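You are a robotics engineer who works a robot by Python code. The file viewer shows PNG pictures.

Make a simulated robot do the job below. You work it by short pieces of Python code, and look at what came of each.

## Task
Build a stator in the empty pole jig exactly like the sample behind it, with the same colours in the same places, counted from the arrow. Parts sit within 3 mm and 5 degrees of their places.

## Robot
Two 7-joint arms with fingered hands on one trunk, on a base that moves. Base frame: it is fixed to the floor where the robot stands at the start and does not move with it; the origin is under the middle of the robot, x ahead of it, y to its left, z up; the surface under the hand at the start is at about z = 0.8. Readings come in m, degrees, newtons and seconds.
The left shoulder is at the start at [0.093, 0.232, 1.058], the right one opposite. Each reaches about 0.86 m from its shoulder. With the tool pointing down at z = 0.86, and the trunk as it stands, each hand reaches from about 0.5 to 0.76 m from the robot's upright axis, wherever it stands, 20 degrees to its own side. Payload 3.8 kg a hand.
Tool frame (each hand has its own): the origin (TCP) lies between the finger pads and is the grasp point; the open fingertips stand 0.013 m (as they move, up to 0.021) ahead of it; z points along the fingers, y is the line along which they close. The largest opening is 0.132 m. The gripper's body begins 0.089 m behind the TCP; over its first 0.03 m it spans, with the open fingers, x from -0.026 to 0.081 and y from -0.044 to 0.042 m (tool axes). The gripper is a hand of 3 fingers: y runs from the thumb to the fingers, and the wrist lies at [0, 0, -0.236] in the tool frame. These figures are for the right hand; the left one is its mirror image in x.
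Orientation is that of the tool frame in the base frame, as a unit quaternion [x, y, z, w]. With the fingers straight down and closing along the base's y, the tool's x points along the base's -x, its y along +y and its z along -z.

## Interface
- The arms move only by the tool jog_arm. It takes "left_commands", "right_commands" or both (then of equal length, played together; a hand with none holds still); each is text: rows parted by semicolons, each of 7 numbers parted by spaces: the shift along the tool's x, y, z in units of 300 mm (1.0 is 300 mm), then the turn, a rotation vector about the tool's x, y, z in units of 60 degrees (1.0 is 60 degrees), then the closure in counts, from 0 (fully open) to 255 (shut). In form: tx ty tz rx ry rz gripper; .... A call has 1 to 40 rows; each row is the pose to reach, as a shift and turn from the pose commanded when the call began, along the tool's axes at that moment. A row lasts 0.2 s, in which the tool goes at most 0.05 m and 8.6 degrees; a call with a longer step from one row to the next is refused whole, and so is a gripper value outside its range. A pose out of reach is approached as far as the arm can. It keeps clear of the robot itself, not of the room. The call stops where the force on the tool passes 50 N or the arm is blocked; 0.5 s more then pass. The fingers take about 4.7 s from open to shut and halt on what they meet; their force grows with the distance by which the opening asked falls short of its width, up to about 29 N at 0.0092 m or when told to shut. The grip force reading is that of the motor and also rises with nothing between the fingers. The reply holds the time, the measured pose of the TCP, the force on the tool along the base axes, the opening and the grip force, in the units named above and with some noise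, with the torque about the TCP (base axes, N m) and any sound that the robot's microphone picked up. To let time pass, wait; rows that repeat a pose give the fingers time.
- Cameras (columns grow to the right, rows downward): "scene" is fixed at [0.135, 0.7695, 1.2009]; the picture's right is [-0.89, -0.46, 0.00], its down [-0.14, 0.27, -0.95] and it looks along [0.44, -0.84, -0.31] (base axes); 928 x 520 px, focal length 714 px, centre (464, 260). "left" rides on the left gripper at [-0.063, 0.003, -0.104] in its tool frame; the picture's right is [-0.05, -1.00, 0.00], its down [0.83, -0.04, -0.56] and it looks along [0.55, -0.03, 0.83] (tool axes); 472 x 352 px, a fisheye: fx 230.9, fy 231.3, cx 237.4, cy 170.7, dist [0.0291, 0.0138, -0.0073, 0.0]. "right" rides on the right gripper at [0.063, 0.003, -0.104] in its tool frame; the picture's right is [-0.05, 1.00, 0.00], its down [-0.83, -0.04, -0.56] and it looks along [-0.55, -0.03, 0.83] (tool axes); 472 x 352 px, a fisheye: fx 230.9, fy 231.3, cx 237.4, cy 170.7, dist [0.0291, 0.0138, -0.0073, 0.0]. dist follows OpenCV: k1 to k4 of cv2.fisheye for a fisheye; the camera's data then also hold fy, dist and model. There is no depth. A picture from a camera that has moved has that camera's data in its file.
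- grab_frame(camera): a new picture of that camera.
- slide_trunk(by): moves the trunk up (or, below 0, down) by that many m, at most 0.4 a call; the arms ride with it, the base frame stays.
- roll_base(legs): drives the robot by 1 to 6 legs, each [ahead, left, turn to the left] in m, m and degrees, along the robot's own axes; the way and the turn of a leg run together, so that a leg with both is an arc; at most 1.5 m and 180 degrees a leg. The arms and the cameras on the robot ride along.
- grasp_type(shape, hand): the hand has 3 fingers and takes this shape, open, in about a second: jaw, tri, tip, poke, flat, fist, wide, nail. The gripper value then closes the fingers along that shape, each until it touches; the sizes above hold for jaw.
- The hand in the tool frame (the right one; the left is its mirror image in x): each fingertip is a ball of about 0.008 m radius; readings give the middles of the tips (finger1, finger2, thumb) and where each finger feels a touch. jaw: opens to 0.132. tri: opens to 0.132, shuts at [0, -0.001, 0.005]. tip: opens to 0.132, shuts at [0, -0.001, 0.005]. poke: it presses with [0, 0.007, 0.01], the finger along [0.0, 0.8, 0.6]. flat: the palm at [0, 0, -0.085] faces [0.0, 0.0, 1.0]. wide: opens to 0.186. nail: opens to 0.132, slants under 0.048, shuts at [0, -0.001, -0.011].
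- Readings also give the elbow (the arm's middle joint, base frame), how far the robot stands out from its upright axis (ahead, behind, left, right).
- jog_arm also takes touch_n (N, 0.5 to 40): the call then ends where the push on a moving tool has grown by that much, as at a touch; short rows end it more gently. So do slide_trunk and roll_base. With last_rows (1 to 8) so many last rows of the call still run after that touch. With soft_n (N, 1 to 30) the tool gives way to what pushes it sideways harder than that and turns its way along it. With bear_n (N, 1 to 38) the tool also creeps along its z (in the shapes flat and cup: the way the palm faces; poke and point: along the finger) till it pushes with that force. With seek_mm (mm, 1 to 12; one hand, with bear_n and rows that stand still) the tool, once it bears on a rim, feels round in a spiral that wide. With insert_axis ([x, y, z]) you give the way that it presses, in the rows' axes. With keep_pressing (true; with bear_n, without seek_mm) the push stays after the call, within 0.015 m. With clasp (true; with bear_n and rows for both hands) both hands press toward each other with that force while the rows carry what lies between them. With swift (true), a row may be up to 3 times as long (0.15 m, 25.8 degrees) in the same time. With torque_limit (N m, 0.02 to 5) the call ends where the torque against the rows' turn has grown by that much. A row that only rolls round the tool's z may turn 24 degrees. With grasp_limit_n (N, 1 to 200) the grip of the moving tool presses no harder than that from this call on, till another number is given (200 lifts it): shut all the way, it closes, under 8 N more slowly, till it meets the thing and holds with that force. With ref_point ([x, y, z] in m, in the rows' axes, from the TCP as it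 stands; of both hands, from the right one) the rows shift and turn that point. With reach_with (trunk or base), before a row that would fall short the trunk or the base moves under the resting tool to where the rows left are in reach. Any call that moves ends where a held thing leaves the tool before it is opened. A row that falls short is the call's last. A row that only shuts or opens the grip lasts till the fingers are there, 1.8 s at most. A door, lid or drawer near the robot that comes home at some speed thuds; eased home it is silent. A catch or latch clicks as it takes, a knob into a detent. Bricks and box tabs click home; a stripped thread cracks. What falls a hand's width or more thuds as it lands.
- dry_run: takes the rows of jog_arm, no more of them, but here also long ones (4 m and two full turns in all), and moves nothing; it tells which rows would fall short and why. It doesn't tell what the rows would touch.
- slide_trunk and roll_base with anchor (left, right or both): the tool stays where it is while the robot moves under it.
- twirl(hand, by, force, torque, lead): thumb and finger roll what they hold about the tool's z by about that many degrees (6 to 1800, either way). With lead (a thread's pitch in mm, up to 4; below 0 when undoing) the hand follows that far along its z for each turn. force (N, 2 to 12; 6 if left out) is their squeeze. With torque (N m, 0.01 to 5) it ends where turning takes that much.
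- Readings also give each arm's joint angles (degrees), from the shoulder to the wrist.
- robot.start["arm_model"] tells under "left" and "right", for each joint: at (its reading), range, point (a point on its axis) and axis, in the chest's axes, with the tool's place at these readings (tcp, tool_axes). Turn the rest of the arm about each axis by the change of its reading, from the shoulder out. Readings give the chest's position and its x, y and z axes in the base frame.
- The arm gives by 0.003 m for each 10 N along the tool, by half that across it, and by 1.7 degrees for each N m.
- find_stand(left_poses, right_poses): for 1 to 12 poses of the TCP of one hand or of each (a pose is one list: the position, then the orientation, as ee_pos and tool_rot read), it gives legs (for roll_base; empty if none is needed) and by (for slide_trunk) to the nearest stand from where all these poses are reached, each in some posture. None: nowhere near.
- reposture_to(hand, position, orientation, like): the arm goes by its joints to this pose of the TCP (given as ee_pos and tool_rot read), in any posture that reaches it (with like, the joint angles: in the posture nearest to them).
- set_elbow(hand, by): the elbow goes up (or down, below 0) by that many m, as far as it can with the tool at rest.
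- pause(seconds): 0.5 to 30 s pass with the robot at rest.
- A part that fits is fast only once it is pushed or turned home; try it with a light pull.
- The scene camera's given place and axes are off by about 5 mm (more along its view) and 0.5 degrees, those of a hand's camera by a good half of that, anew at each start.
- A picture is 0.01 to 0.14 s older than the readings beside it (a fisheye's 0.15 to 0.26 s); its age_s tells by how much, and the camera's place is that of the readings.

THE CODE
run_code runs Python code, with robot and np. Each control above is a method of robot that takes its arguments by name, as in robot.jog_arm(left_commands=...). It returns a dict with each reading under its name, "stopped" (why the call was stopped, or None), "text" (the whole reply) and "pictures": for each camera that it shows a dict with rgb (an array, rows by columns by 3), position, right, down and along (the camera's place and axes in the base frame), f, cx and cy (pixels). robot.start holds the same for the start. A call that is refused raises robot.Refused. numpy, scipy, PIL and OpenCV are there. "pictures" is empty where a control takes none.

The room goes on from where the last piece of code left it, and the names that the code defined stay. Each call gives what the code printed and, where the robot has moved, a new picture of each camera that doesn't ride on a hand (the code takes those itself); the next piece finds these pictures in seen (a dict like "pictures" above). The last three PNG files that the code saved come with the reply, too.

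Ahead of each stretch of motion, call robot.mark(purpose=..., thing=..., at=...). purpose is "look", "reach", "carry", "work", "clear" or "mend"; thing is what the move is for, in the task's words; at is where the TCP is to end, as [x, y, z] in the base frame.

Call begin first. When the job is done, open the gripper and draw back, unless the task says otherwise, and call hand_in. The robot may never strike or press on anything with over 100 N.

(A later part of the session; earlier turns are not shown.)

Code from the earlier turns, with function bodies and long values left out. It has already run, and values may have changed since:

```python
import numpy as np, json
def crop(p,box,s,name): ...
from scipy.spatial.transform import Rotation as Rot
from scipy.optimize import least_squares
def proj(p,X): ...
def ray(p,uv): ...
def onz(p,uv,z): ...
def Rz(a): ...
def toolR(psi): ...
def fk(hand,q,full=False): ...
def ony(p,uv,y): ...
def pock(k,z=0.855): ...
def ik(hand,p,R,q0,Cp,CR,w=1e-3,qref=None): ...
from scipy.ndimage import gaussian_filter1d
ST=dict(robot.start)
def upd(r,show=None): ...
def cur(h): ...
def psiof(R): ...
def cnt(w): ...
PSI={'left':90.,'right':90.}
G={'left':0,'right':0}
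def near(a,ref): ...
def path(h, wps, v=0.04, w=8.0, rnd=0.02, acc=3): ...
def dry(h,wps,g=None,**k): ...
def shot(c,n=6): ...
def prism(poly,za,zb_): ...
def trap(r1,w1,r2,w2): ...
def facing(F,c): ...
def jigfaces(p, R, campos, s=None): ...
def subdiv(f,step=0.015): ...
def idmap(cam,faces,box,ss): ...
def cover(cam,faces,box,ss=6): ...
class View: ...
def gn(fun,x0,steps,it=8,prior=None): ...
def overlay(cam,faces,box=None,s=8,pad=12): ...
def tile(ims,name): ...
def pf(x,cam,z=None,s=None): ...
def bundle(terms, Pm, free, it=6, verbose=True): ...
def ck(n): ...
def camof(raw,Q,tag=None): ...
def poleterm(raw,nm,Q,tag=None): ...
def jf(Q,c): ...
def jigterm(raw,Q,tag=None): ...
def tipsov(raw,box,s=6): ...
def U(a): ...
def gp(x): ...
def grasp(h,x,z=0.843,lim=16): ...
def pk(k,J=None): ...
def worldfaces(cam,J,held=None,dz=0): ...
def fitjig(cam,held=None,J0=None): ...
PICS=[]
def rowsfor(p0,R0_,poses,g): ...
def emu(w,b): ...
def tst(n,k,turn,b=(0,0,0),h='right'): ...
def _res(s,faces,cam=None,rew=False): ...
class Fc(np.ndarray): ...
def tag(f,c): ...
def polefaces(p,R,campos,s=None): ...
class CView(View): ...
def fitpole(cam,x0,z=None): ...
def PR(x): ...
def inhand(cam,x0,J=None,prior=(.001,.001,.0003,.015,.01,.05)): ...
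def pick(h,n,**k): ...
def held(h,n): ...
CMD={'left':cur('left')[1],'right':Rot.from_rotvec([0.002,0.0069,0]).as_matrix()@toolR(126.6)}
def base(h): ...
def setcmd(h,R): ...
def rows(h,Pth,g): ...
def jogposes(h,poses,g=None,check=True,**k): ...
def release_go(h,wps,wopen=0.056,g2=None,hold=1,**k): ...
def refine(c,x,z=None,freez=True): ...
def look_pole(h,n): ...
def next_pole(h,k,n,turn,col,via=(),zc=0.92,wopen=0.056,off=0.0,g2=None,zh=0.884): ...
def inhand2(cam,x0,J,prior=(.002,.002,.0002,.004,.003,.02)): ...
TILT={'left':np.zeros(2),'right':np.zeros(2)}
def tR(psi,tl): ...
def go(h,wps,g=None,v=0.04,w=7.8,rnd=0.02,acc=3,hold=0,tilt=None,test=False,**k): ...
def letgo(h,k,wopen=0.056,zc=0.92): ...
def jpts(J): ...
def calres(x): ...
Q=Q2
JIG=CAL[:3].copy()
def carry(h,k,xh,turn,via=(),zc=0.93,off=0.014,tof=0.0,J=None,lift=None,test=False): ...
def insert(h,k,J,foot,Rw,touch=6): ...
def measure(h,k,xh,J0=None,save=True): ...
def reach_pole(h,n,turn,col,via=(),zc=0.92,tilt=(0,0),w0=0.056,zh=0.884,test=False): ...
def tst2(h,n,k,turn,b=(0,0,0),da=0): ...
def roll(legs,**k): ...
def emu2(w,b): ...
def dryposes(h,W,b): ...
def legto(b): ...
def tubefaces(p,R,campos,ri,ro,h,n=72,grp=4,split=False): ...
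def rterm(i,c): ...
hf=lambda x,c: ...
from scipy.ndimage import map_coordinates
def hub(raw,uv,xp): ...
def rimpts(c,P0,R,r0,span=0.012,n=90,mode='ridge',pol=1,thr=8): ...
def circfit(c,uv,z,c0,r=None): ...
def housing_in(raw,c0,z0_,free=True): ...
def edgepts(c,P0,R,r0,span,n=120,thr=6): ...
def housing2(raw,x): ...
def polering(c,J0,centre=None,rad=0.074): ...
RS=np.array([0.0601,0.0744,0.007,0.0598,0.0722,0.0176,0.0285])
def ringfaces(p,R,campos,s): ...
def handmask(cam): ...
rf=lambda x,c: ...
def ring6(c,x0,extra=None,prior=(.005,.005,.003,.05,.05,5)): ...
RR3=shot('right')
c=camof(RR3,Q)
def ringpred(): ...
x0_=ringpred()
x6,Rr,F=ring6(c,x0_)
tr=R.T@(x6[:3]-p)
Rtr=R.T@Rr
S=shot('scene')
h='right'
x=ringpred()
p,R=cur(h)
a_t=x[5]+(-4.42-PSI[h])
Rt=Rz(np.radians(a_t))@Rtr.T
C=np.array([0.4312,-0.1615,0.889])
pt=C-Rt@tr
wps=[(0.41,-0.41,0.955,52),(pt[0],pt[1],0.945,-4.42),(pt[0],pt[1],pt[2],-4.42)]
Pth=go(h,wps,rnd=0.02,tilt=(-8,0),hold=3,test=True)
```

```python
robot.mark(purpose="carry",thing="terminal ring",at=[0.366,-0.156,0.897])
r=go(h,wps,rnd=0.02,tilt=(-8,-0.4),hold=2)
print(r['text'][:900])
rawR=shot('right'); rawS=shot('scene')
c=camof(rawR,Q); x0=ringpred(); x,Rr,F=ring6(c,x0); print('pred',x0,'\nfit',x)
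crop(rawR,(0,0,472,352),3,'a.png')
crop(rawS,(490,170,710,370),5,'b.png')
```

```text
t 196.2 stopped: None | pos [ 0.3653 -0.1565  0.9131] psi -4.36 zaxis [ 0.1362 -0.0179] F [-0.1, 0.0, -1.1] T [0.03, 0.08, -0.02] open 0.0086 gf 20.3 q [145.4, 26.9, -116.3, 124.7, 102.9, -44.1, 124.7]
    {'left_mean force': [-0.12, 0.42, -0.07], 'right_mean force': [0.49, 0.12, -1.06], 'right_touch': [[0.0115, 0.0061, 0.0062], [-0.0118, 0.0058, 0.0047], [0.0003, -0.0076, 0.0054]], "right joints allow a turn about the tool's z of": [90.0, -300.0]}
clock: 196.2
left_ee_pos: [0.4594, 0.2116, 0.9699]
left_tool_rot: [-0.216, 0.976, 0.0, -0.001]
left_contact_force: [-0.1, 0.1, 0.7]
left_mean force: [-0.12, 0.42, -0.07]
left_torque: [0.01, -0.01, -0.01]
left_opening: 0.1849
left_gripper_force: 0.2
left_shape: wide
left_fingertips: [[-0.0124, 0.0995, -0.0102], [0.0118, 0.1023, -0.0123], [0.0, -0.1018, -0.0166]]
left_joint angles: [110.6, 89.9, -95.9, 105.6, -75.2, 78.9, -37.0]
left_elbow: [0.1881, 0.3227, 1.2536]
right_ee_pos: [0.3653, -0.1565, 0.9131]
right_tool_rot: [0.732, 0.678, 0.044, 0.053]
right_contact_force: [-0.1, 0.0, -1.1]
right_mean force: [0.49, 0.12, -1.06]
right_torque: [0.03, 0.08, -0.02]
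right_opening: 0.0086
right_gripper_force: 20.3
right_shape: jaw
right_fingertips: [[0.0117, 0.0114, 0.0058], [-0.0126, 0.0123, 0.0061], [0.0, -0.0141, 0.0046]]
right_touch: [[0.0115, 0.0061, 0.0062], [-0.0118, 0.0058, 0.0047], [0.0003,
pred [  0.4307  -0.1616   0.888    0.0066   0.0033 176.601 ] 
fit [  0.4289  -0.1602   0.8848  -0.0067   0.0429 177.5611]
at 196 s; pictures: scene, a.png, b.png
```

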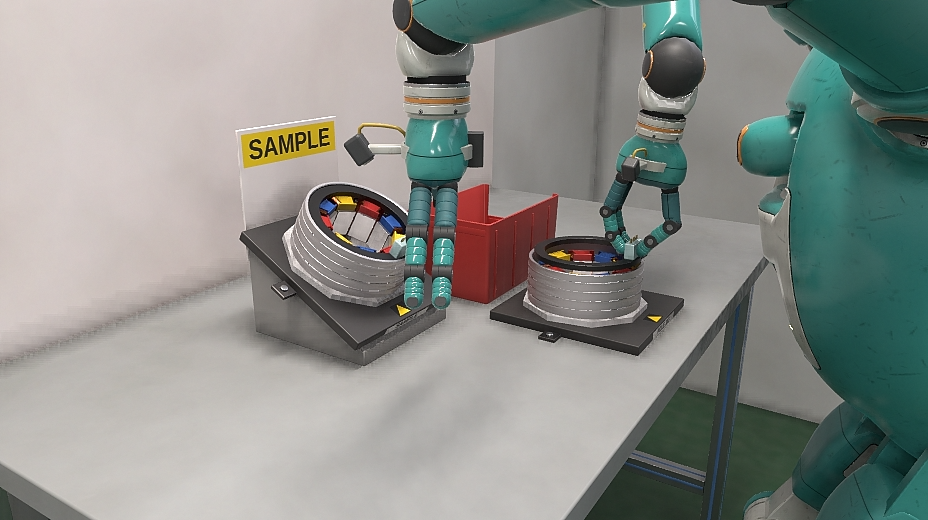

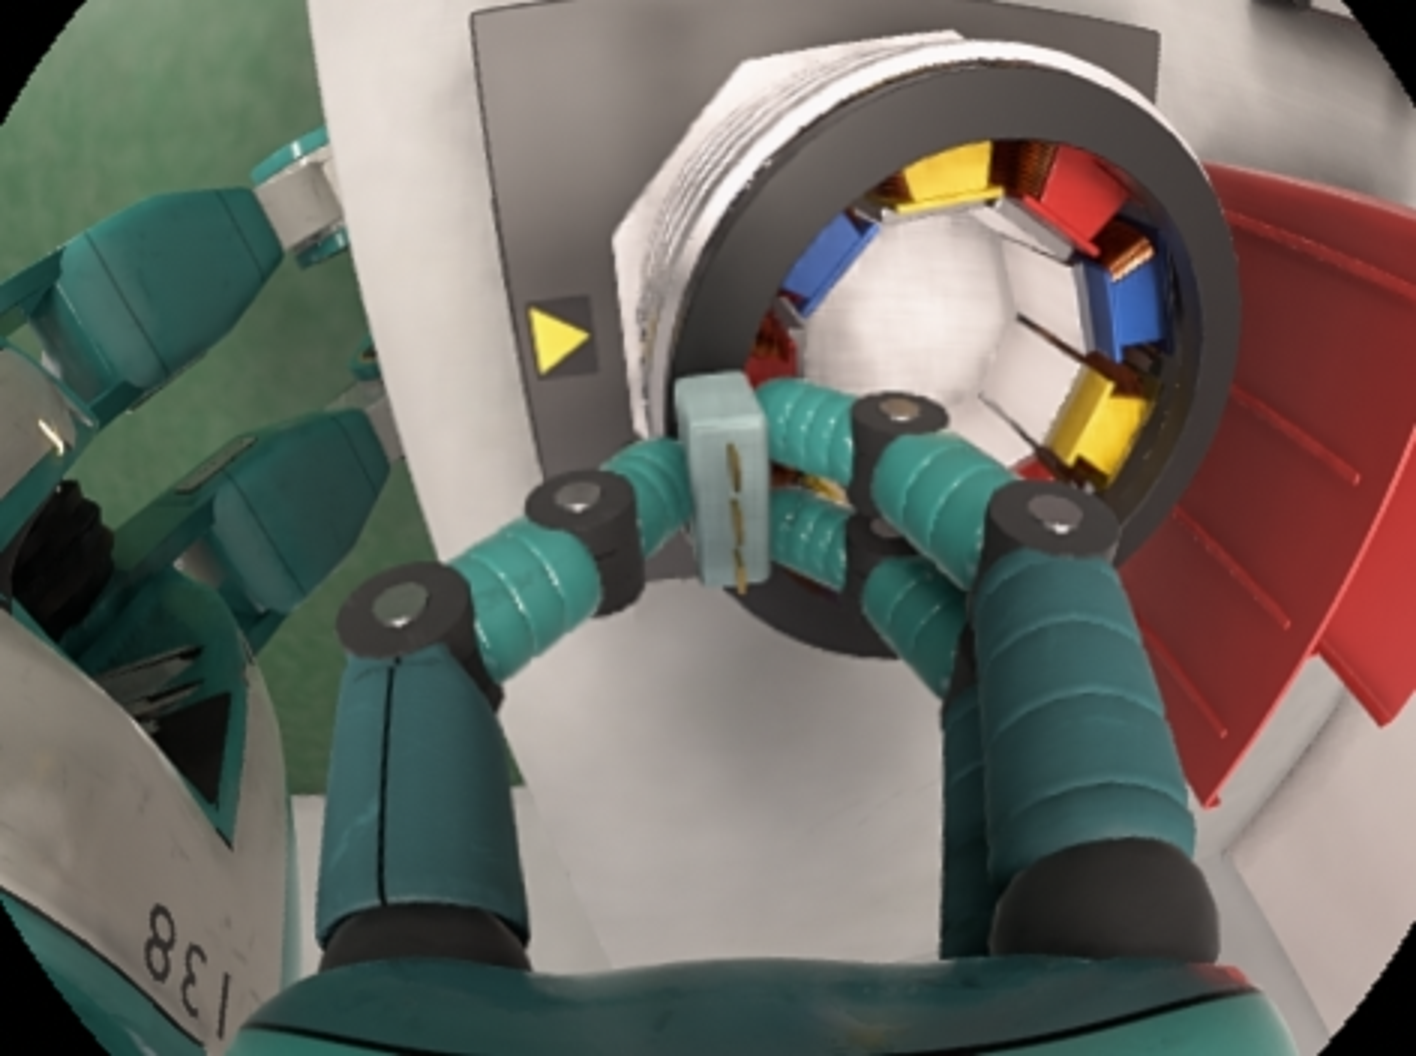

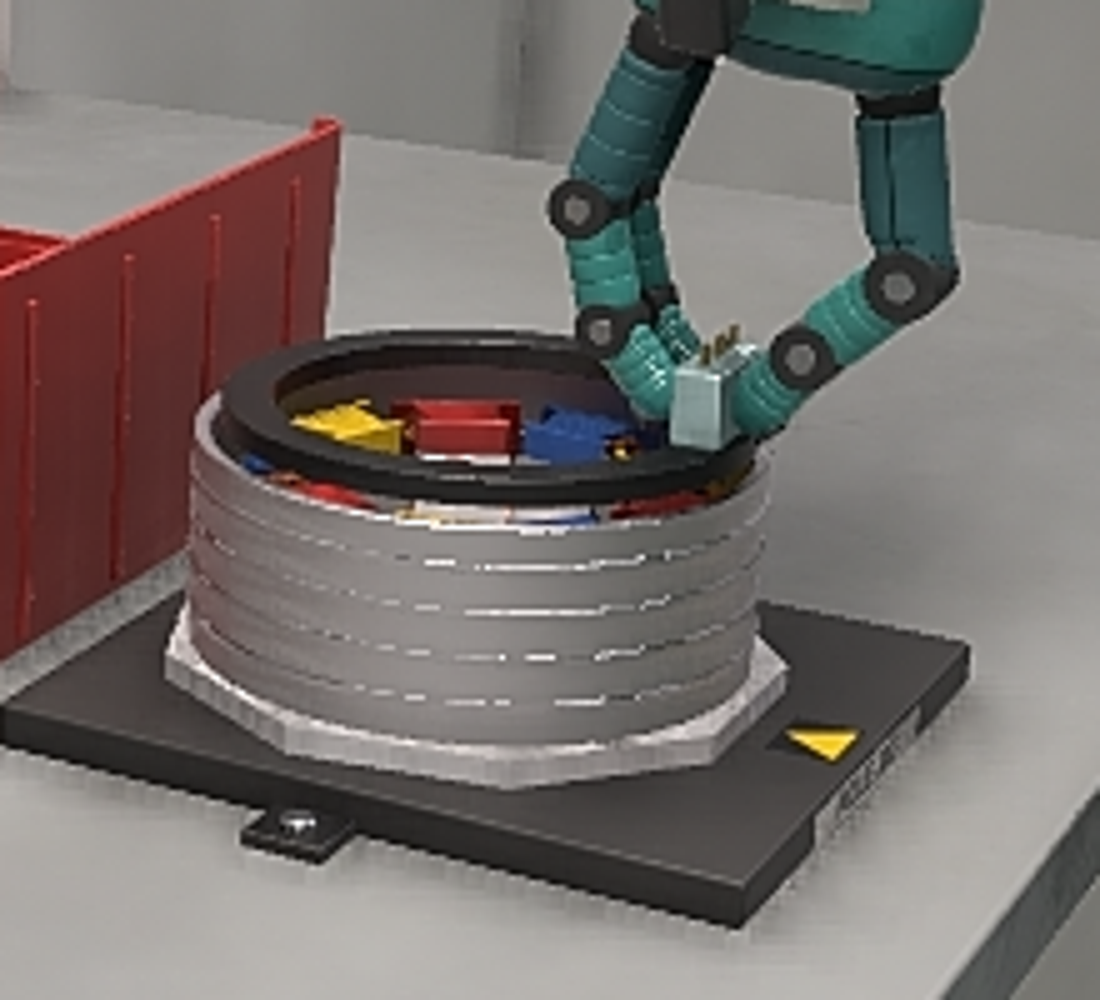

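```python
from PIL import Image, ImageDraw
def circ(P0,R,r,n=180):
    a=np.linspace(0,2*np.pi,n); return P0+r*np.c_[np.cos(a),np.sin(a),0*a]@R.T
def drawc(c,box,s,curves,name):
    im=Image.fromarray(c['rgb']).crop(box).resize(((box[2]-box[0])*s,(box[3]-box[1])*s),Image.BICUBIC); d=ImageDraw.Draw(im)
    for X,col in curves:
        uv=(proj(c,X)-box[:2]+0.5)*s
        for u,v in uv: d.ellipse([u-1,v-1,u+1,v+1],fill=col)
    im.save(name)
I3=np.eye(3)
def curves(x,Rr,H):
    top=x[:3]+Rr[:,2]*0.007
    return [(circ(top,Rr,0.0744),'lime'),(circ(top,Rr,0.0601),'lime'),(circ(x[:3],Rr,0.0744),'cyan'),(circ(x[:3],Rr,0.0601),'cyan'),(circ(H,I3,0.076),'red'),(circ(H,I3,0.080),'red')]
H=np.array([0.4312,-0.1615,0.880])
cs=camof(rawS,Q)
drawc(c,(190,0,430,230),5,curves(x,Rr,H),'a.png')
drawc(cs,(515,220,660,300),9,curves(x,Rr,H),'b.png')
```

```text
at 196 s; pictures: a.png, b.png
```

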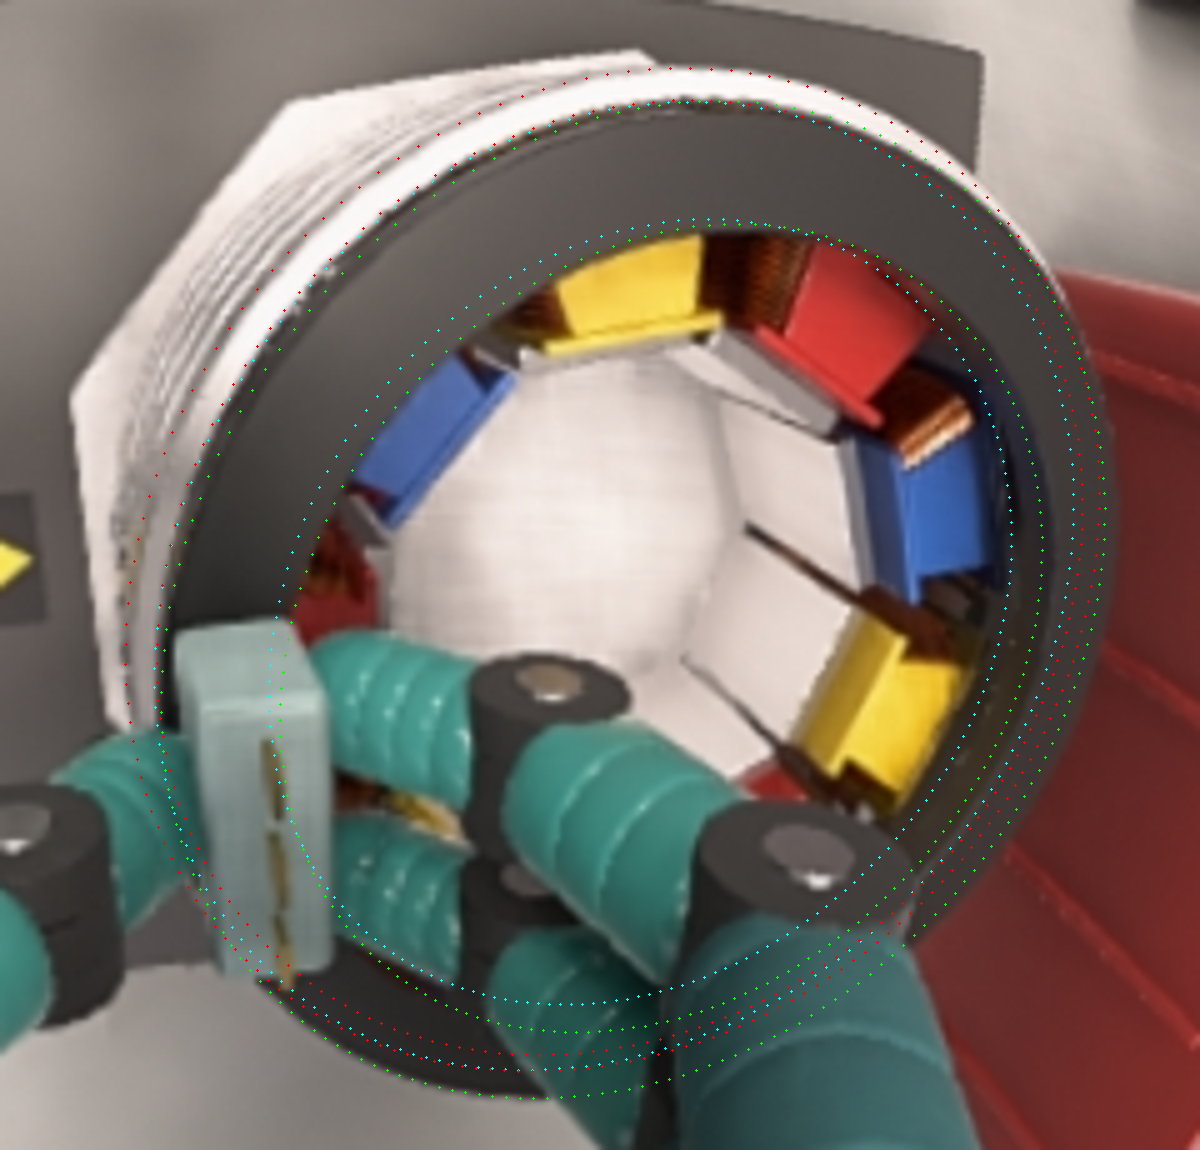

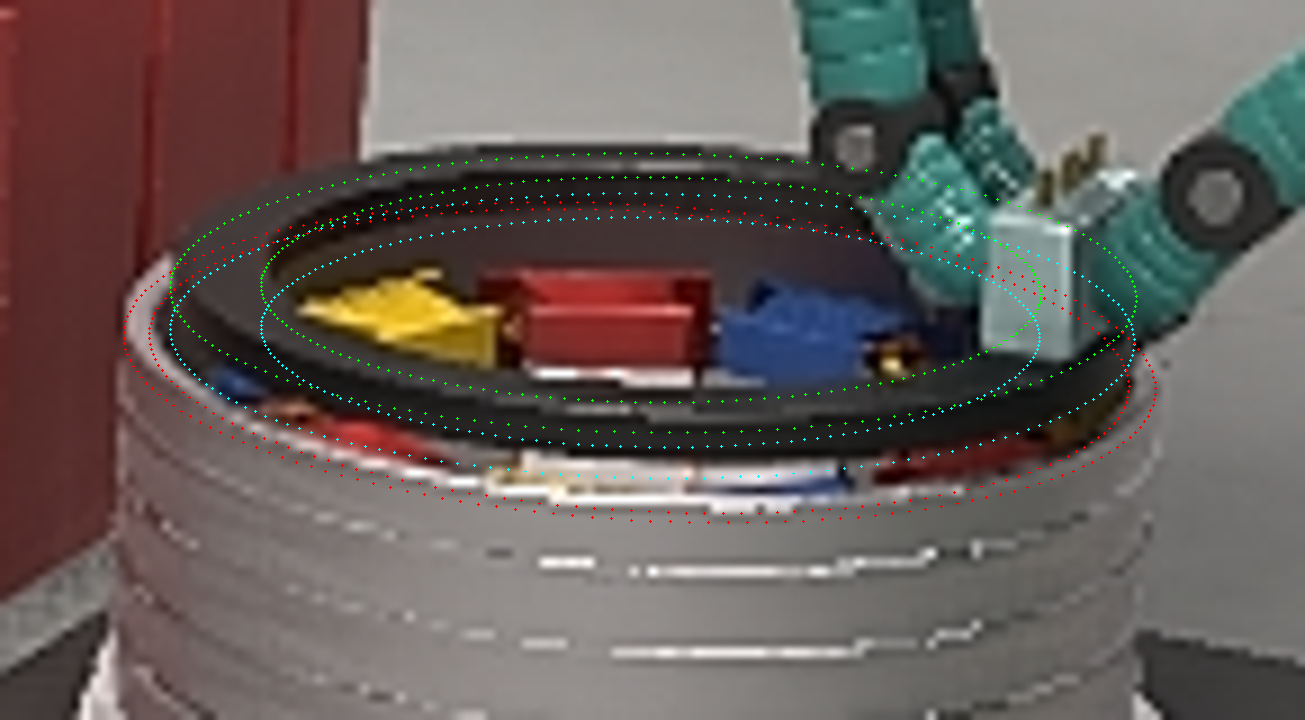

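```python
Rm=lambda x:Rot.from_rotvec([x[3],x[4],0]).as_matrix()@Rz(np.radians(x[5]))
drawc(c,(190,0,430,230),5,curves(x0,Rm(x0),H),'a.png')
drawc(cs,(515,220,660,300),9,curves(x0,Rm(x0),H),'b.png')
J,_=polering(c,JIG,x0[:3]+[0,0,0.0035],0.0) if False else (None,None)
```

```text
at 196 s; pictures: a.png, b.png
```

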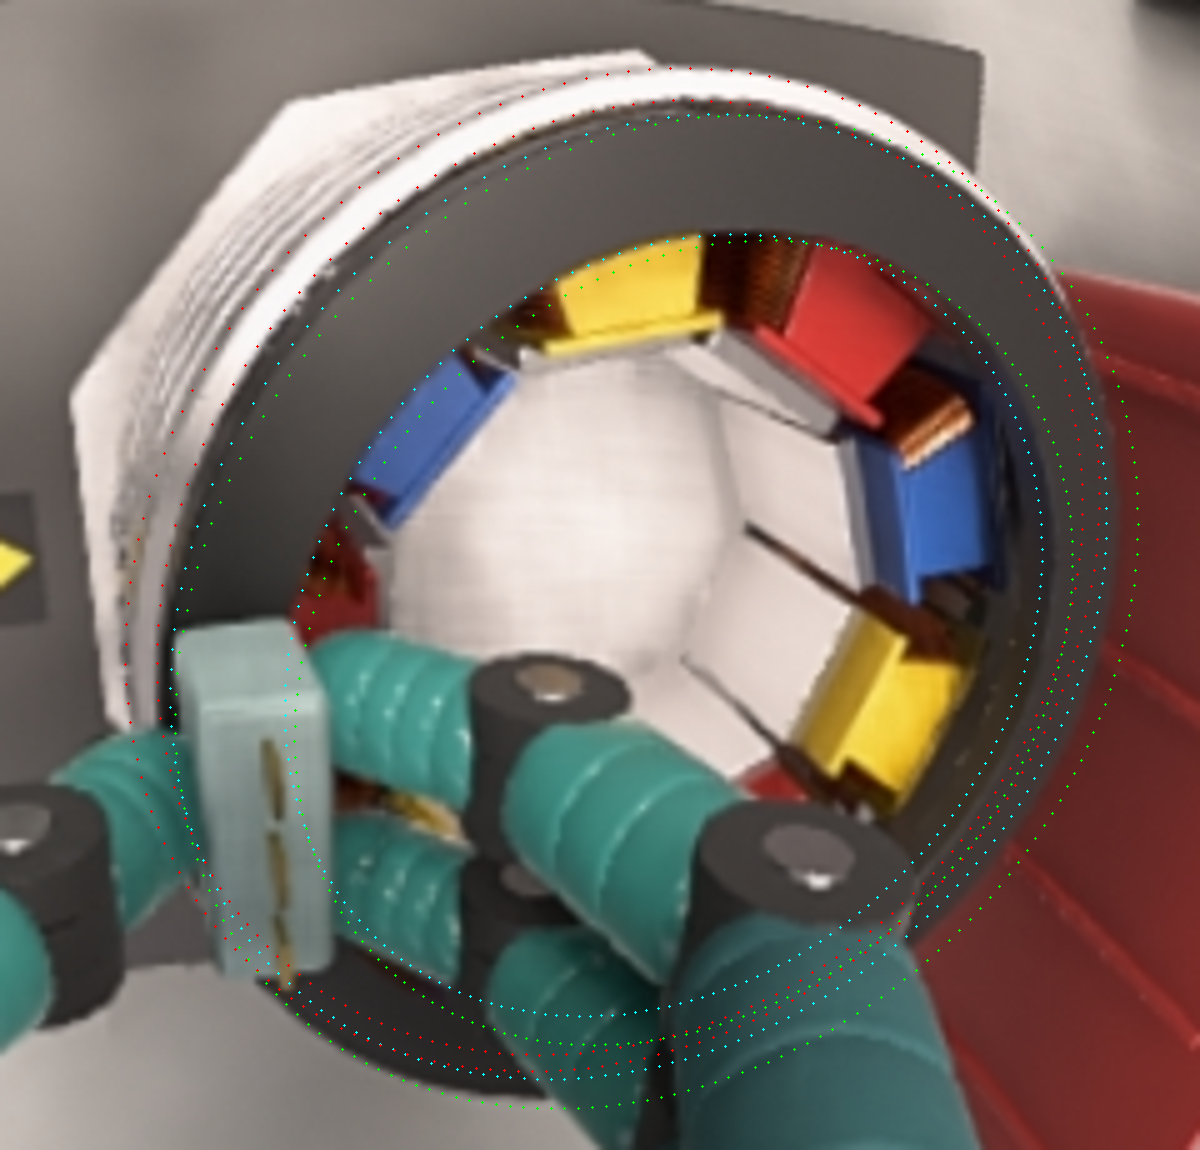

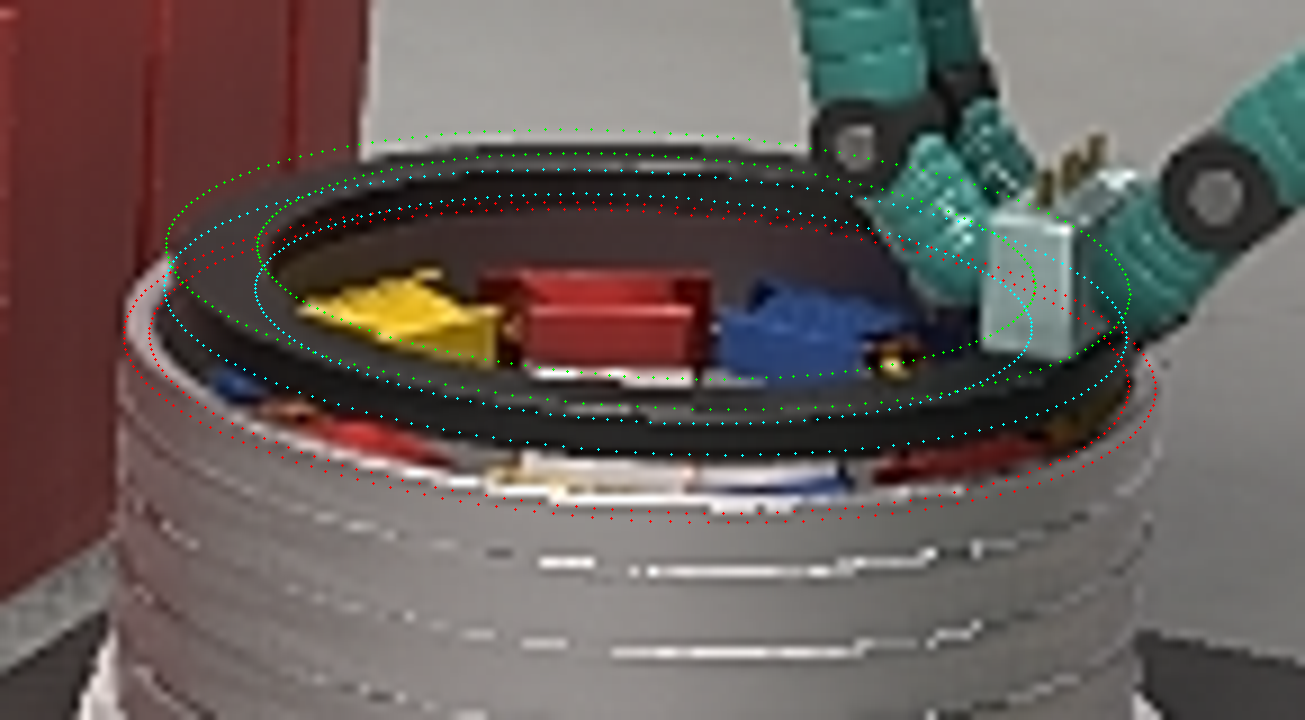

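```python
def refine(c,pts,box,s,cen,span=1.6,pol=0):
    im=c['rgb'].astype(float); out=[]; pts=np.array(pts,float)/s-0.5+box[:2]; cen=np.array(cen,float)/s-0.5+box[:2]
    for q in pts:
        n=(q-cen); n/=np.linalg.norm(n); t=np.arange(-span-1,span+1,0.05); uv=q+np.outer(t,n)
        d=np.array([gaussian_filter1d(map_coordinates(im[...,k],uv[:,::-1].T,order=3),8,order=1,mode='nearest') for k in range(3)])
        dd=np.sqrt((d**2).mean(0)) if pol==0 else pol*d.mean(0)
        dd[np.abs(t)>span]=-1; out.append(uv[dd.argmax()])
    return np.array(out)
bx=np.array((190,0,430,230)); cen=(650,600)
Po=refine(c,[(172,600),(190,505),(235,400),(870,135),(950,178),(1020,245),(1085,350),(1110,440),(1117,520),(1108,620),(1085,710),(1045,800),(990,880),(940,928),(300,1015),(380,1067),(460,1090),(530,1097)],bx,5,cen)
Po=np.vstack([Po,np.array([(400,226),(480,172),(580,129),(680,111),(780,112)])/5-0.5+bx[:2]])
Pi=refine(c,[(310,570),(400,410),(440,365),(600,260),(680,237),(760,232),(840,245),(890,268),(1015,400),(1047,490),(1053,580),(1040,660),(1005,745),(960,820)],bx,5,cen)
Ho=refine(c,[(700,68),(750,70),(820,82),(900,115),(960,160),(1050,262)],bx,5,cen,pol=-1)
Hi=refine(c,[(162,680),(163,600),(178,510),(210,430),(260,358),(350,252),(450,172),(550,122),(650,100),(750,100)],bx,5,cen,pol=1)
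def rad(c,uv,P0,n):
    D=ray(c,uv); P_=c['position']+D*(((P0-c['position'])@n)/(D@n))[:,None]; return np.linalg.norm(P_-P0,axis=1)
p,R=cur(h)
def res(y):
    Rr=Rm(np.r_[y[:5],x0[5]]); n=Rr[:,2]; top=y[:3]+n*0.007
    blockz=(y[:3]+Rr@[0.0656,0,0.02])[2]-(x0[:3]+Rm(x0)@[0.0656,0,0.02])[2]
    return np.r_[(rad(c,Po[3:],top,n)-y[5])*1e3,(rad(c,Pi,top,n)-y[6])*1e3,blockz*1e3*0.5,(y[5]-0.0744)*1e3*0.5]
f=least_squares(res,np.r_[x0[:5],0.0744,0.06],loss='soft_l1',f_scale=0.3); y=f.x; print(y,np.round(f.fun,1))
def res2(w): return np.r_[(rad(c,Ho,np.r_[w[:2],0.880],I3[2])-0.080)*1e3,(rad(c,Hi,np.r_[w[:2],0.880],I3[2])-0.0761)*1e3]
f2=least_squares(res2,H[:2],loss='soft_l1',f_scale=0.3); print(f2.x,np.round(f2.fun,1))
xr=np.r_[y[:5],x0[5]]; H2=np.r_[f2.x,0.88]
drawc(c,(190,0,430,230),5,curves(xr,Rm(xr),H2),'a.png')
drawc(cs,(515,220,660,300),9,curves(xr,Rm(xr),H2),'b.png')
```

```text
[ 0.428  -0.1601  0.8871  0.0117  0.0131  0.0737  0.0594] [-0.1 -0.2 -0.4 -0.7  0.5  0.1 -0.2  0.1 -0.   0.2 -0.3 -0.1  0.2 -0.1  0.1  0.2  0.3  0.2 -0.1 -0.1 -0.3 -0.1  0.   0.1  0.   0.3 -0.1 -0.8  0.7  0.3  0.
  0.5 -0.1 -0.4 -0.1 -0.4]
[ 0.432  -0.1613] [-0.3 -0.1  0.   0.1  0.2  1.1  0.8  0.2  0.2  0.  -0.1 -0.2 -0.1 -0.3 -0.1  0.2]
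at 196 s; pictures: a.png, b.png
```

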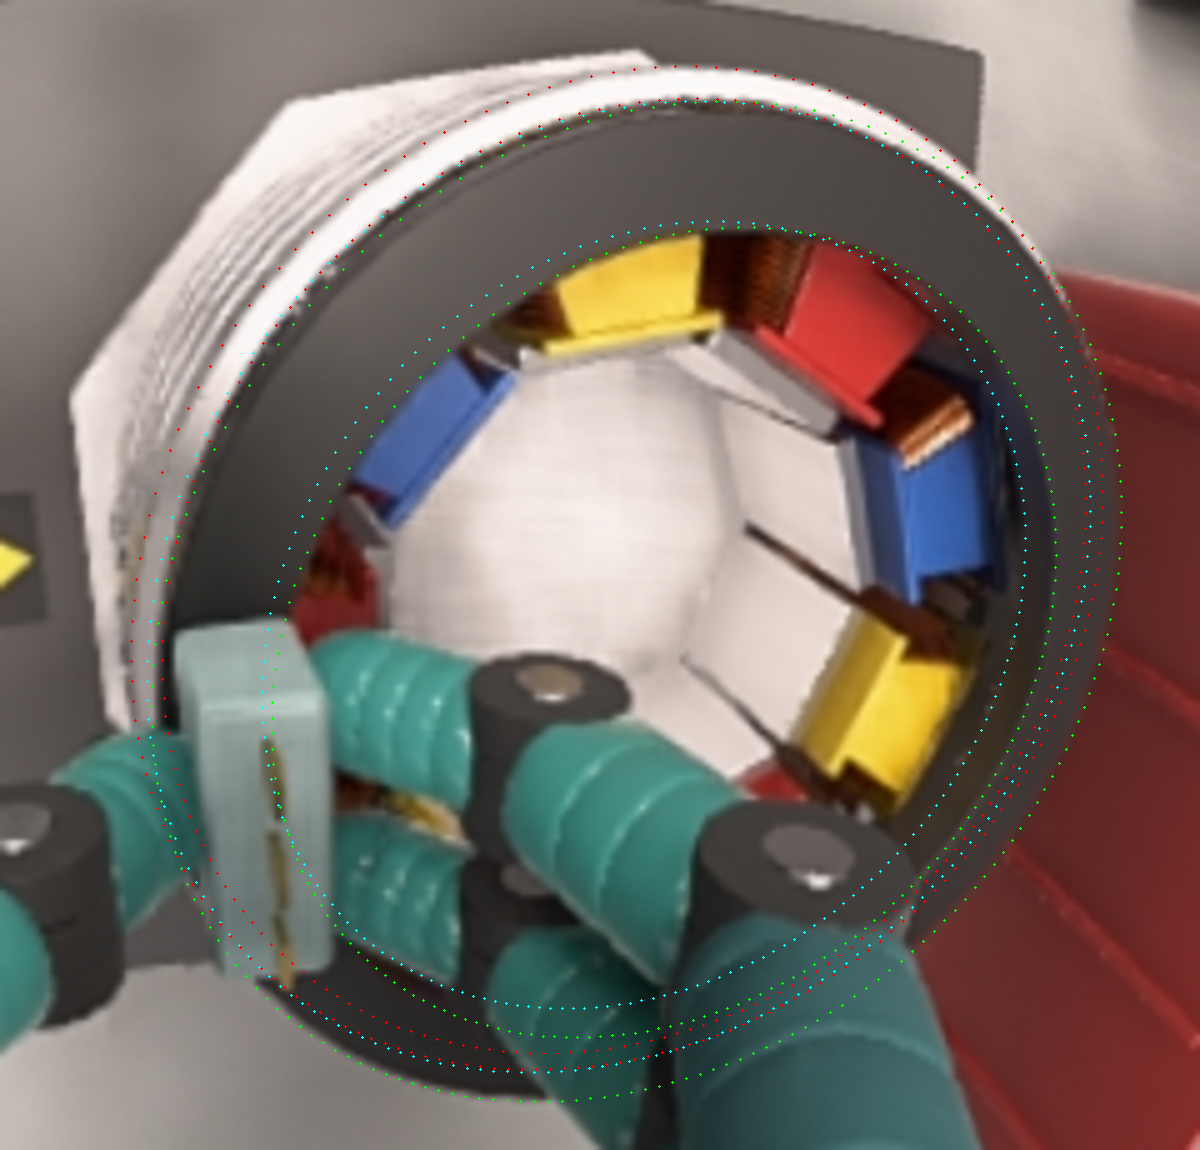

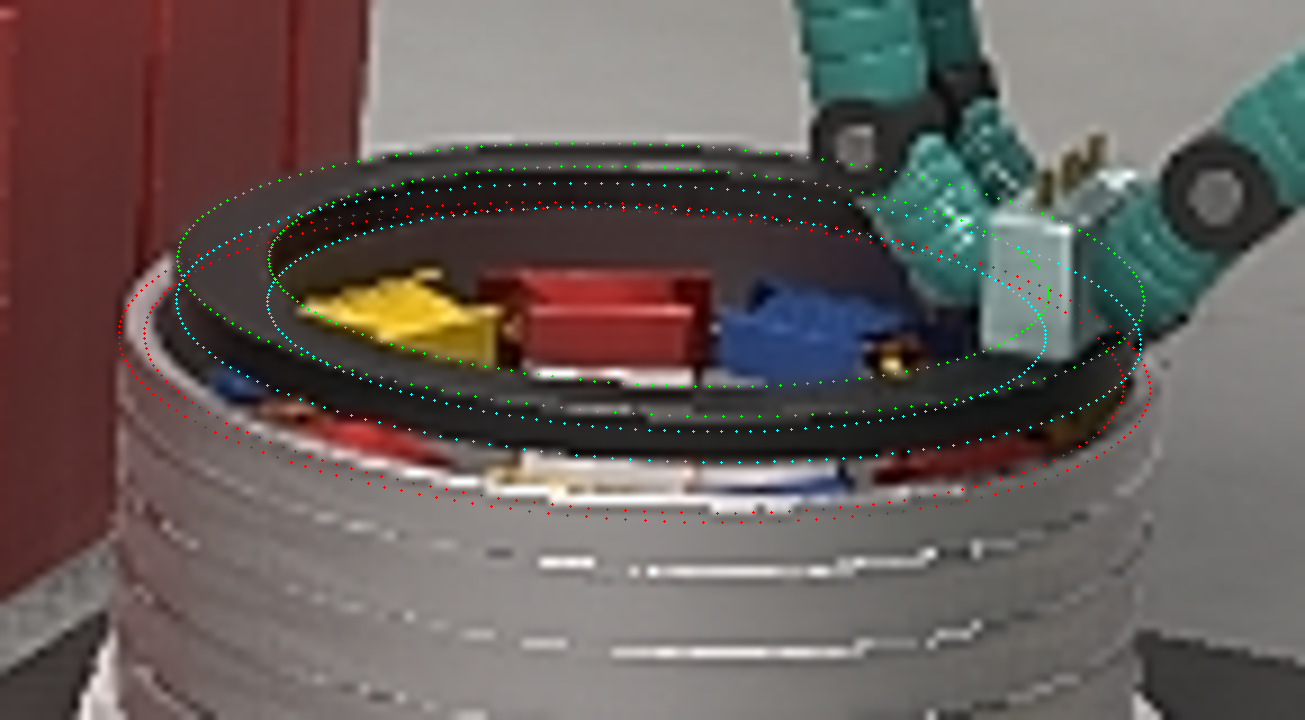

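```python
z5=lambda P:np.array(P,float)/5-0.5+bx[:2]
T_=onz(c,z5([(192,712),(323,708),(222,977),(332,967)]),0.8879+0.0284); print(T_)
B_=onz(c,z5([(177,632),(290,620)]),0.8879+0.007); print(B_)
m=T_.mean(0); print('block dir',np.degrees(np.arctan2(*(m-xr[:3])[1::-1])), 'edge dirs',np.degrees(np.arctan2(*(T_[0]-T_[2])[1::-1]))+90,np.degrees(np.arctan2(*(T_[1]-T_[3])[1::-1]))+90)
A_=onz(c,np.array([(590,337),(530,306),(541,374)])/3-0.5,0.8125); print(A_, np.degrees(np.arctan2(*(A_.mean(0)[:2]-JIG[:2])[::-1])),np.degrees(np.arctan2(*(A_.mean(0)[:2]-H2[:2])[::-1])))
ims=[]
for a in (175.6,177.5,179):
    xx=np.r_[xr[:5],a]; ims.append(overlay(c,ringfaces(xx[:3],Rm(xx),c['position'],RS)[-5:],(215,115,270,205),8))
tile(ims,'a.png')
```

```text
[[ 0.3588 -0.139   0.9163]
 [ 0.3715 -0.141   0.9163]
 [ 0.3571 -0.1723  0.9163]
 [ 0.3696 -0.1739  0.9163]]
[[ 0.3591 -0.1394  0.8949]
 [ 0.372  -0.1403  0.8949]]
block dir 176.80818460318423 edge dirs 177.12096446428455 176.71364568375694
[[ 0.3369 -0.1551  0.8125]
 [ 0.3212 -0.1416  0.8125]
 [ 0.3193 -0.1638  0.8125]] 175.59904609690804 175.80368357728926
at 196 s; pictures: a.png
```

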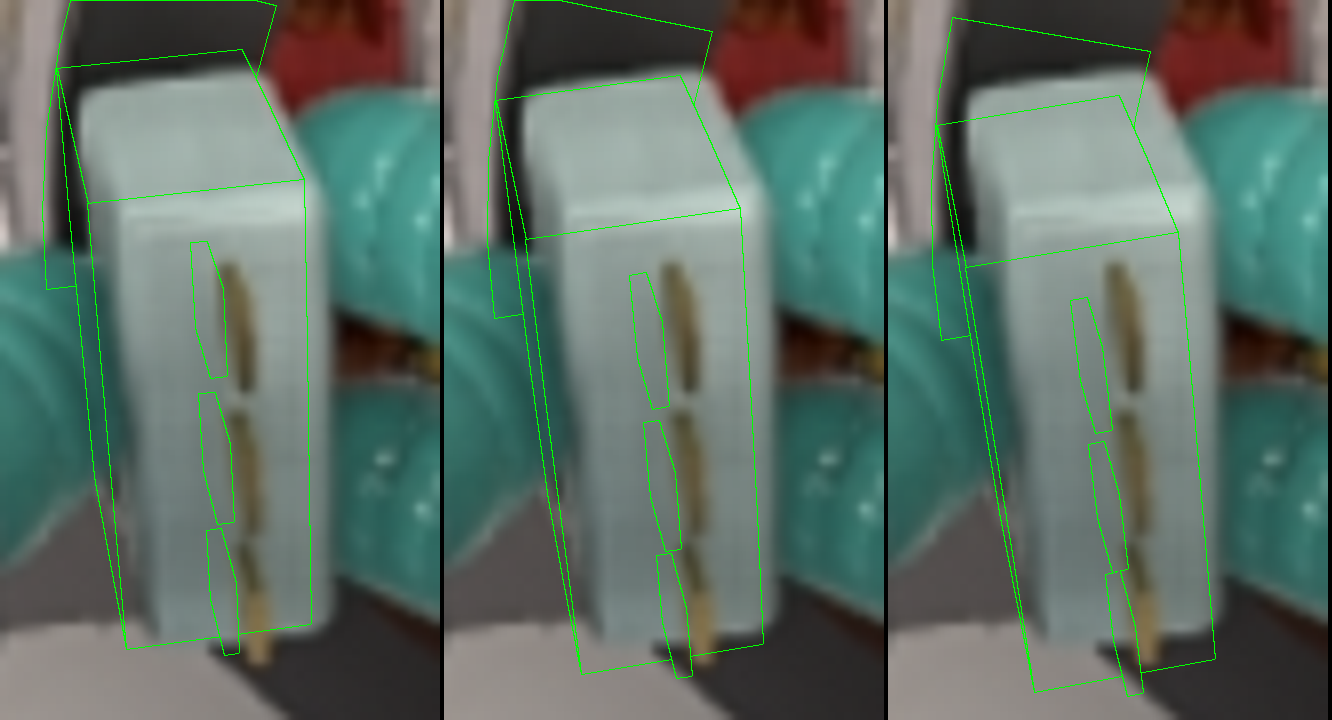

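```python
p,R=cur(h)
dR=Rz(np.radians(-1.2))@Rot.from_rotvec([-0.007,-0.008,0]).as_matrix()
pc=np.array([0.4288,-0.1602,0.8871]); off=dR@(p-pc); tg=pc[:2]+[0.0028,-0.0011]
Rn=dR@CMD[h]
poses=[(np.r_[tg,z]+off,Rn) for z in (0.8855,0.883,0.880,0.877,0.874,0.8715,0.8695,0.868)]
print(poses[-1][0])
r=jogposes(h,poses,touch_n=3)
rawR=shot('right'); rawS=shot('scene')
crop(rawR,(0,0,472,352),3,'a.png')
crop(rawS,(490,170,710,370),5,'b.png')
```

```text
[ 0.368  -0.1561  0.8935]
t 198.1 stopped: stopped in row 7 (right hand): the force on the tool changed by as much as was asked; the commanded pose now lies on the row's line, as far along as the tool got | pos [ 0.3677 -0.1543  0.8997] psi -5.47 zaxis [ 0.1414 -0.028 ] F [-0.8, 0.4, 0.1] T [0.0, 0.05, -0.01] open 0.0086 gf 19.7 q [144.9, 24.5, -117.9, 123.6, 101.5, -42.9, 127.0]
    {'right_touch': [[0.0116, 0.0062, 0.0056], [-0.012, 0.0063, 0.0047], [0.0004, -0.0084, 0.0053]], "right joints allow a turn about the tool's z of": [90.0, -300.0], 'stopped in row 7 (right hand)': "the force on the tool changed by as much as was asked; the commanded pose now lies on the row's line, as far along as the tool got"}
at 198 s; pictures: scene, a.png, b.png
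```

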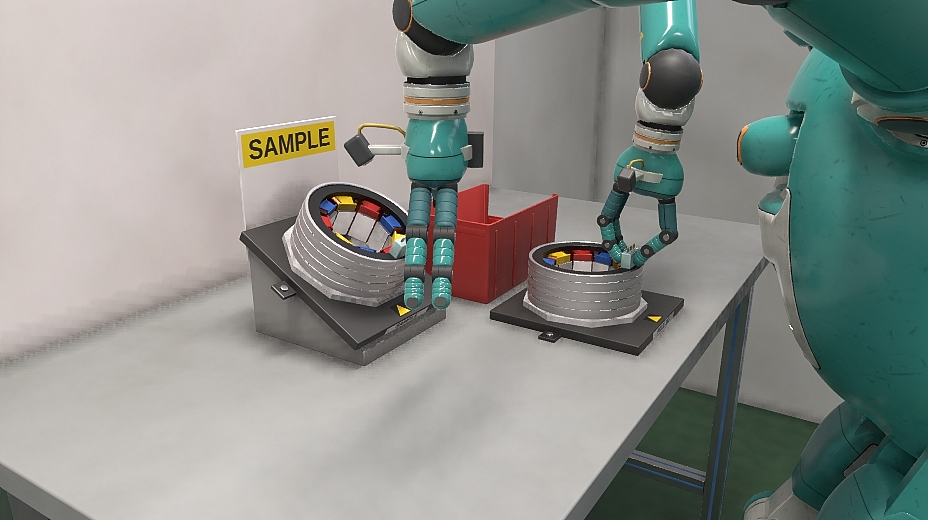

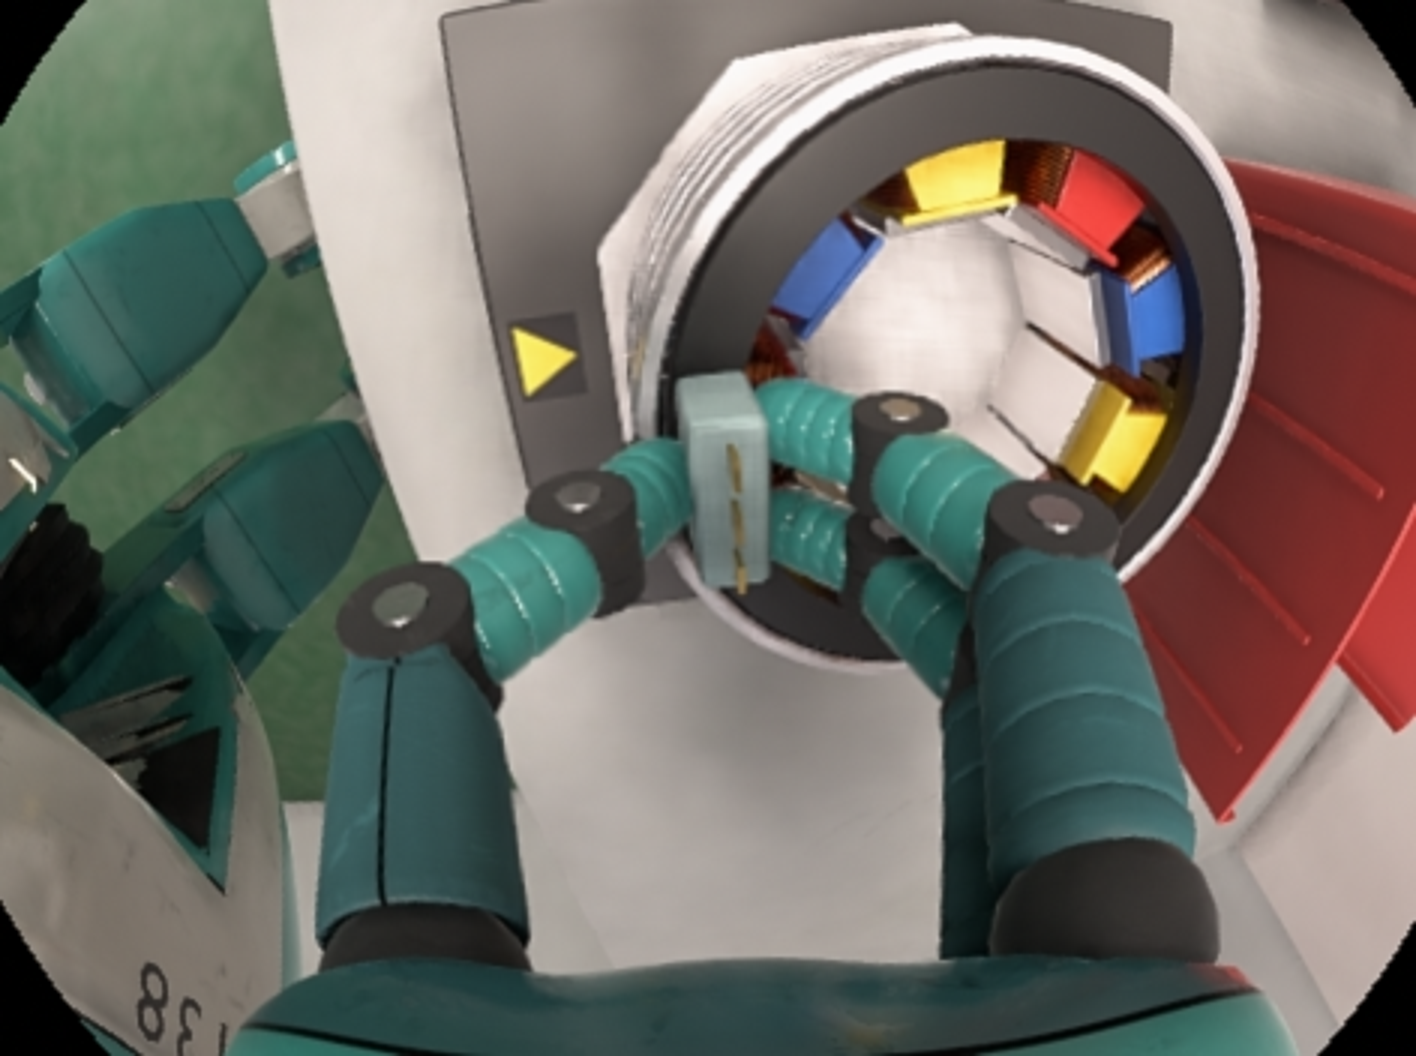

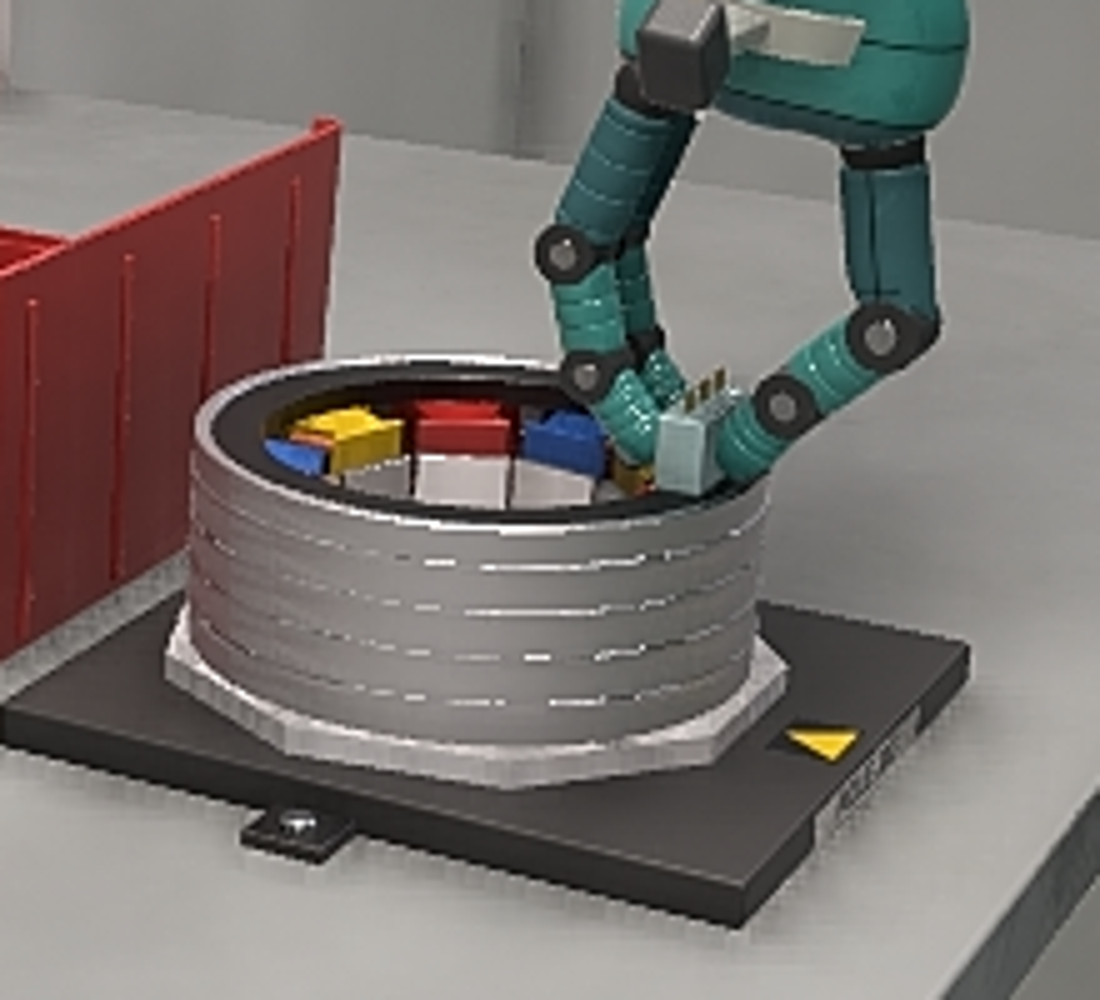

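```python
c=camof(rawR,Q); cs=camof(rawS,Q)
p2,R2=cur(h)
Rr=R2@R.T@Rm(np.r_[xr[:5],176.8]); pr=p2+R2@R.T@(pc-p); print(pr,Rr[:,2],np.degrees(np.arctan2(Rr[1,0],Rr[0,0])))
hx,e,n=housing_in(rawR,[0.4315,-0.1615],0.880,free=True); print(hx,e,n)
hx,e,n=housing_in(rawR,[0.4315,-0.1615],0.880,free=False); print(hx,e,n)
J,Fp=polering(c,JIG,pr+[0,0,0.001],0.056); print(J)
drawc(c,(190,0,430,230),5,curves(pr,Rr,hx[:3]),'a.png')
tile([overlay(c,Fp,(230,30,420,200),6)],'b.png')
crop(rawS,(270,170,430,320),7,'c.png')
```

```text
[ 0.4313 -0.1595  0.8741] [ 0.0073 -0.0046  1.    ] 175.63096740912152
[ 0.431  -0.1619  0.8795  0.0024 -0.0027] 0.14293166030074356 69
[ 0.4312 -0.1618  0.8795  0.     -0.0001] 0.14187032246154585 69
[ 0.4295 -0.1613 -4.455   0.0013]
at 198 s; pictures: a.png, b.png, c.png
```

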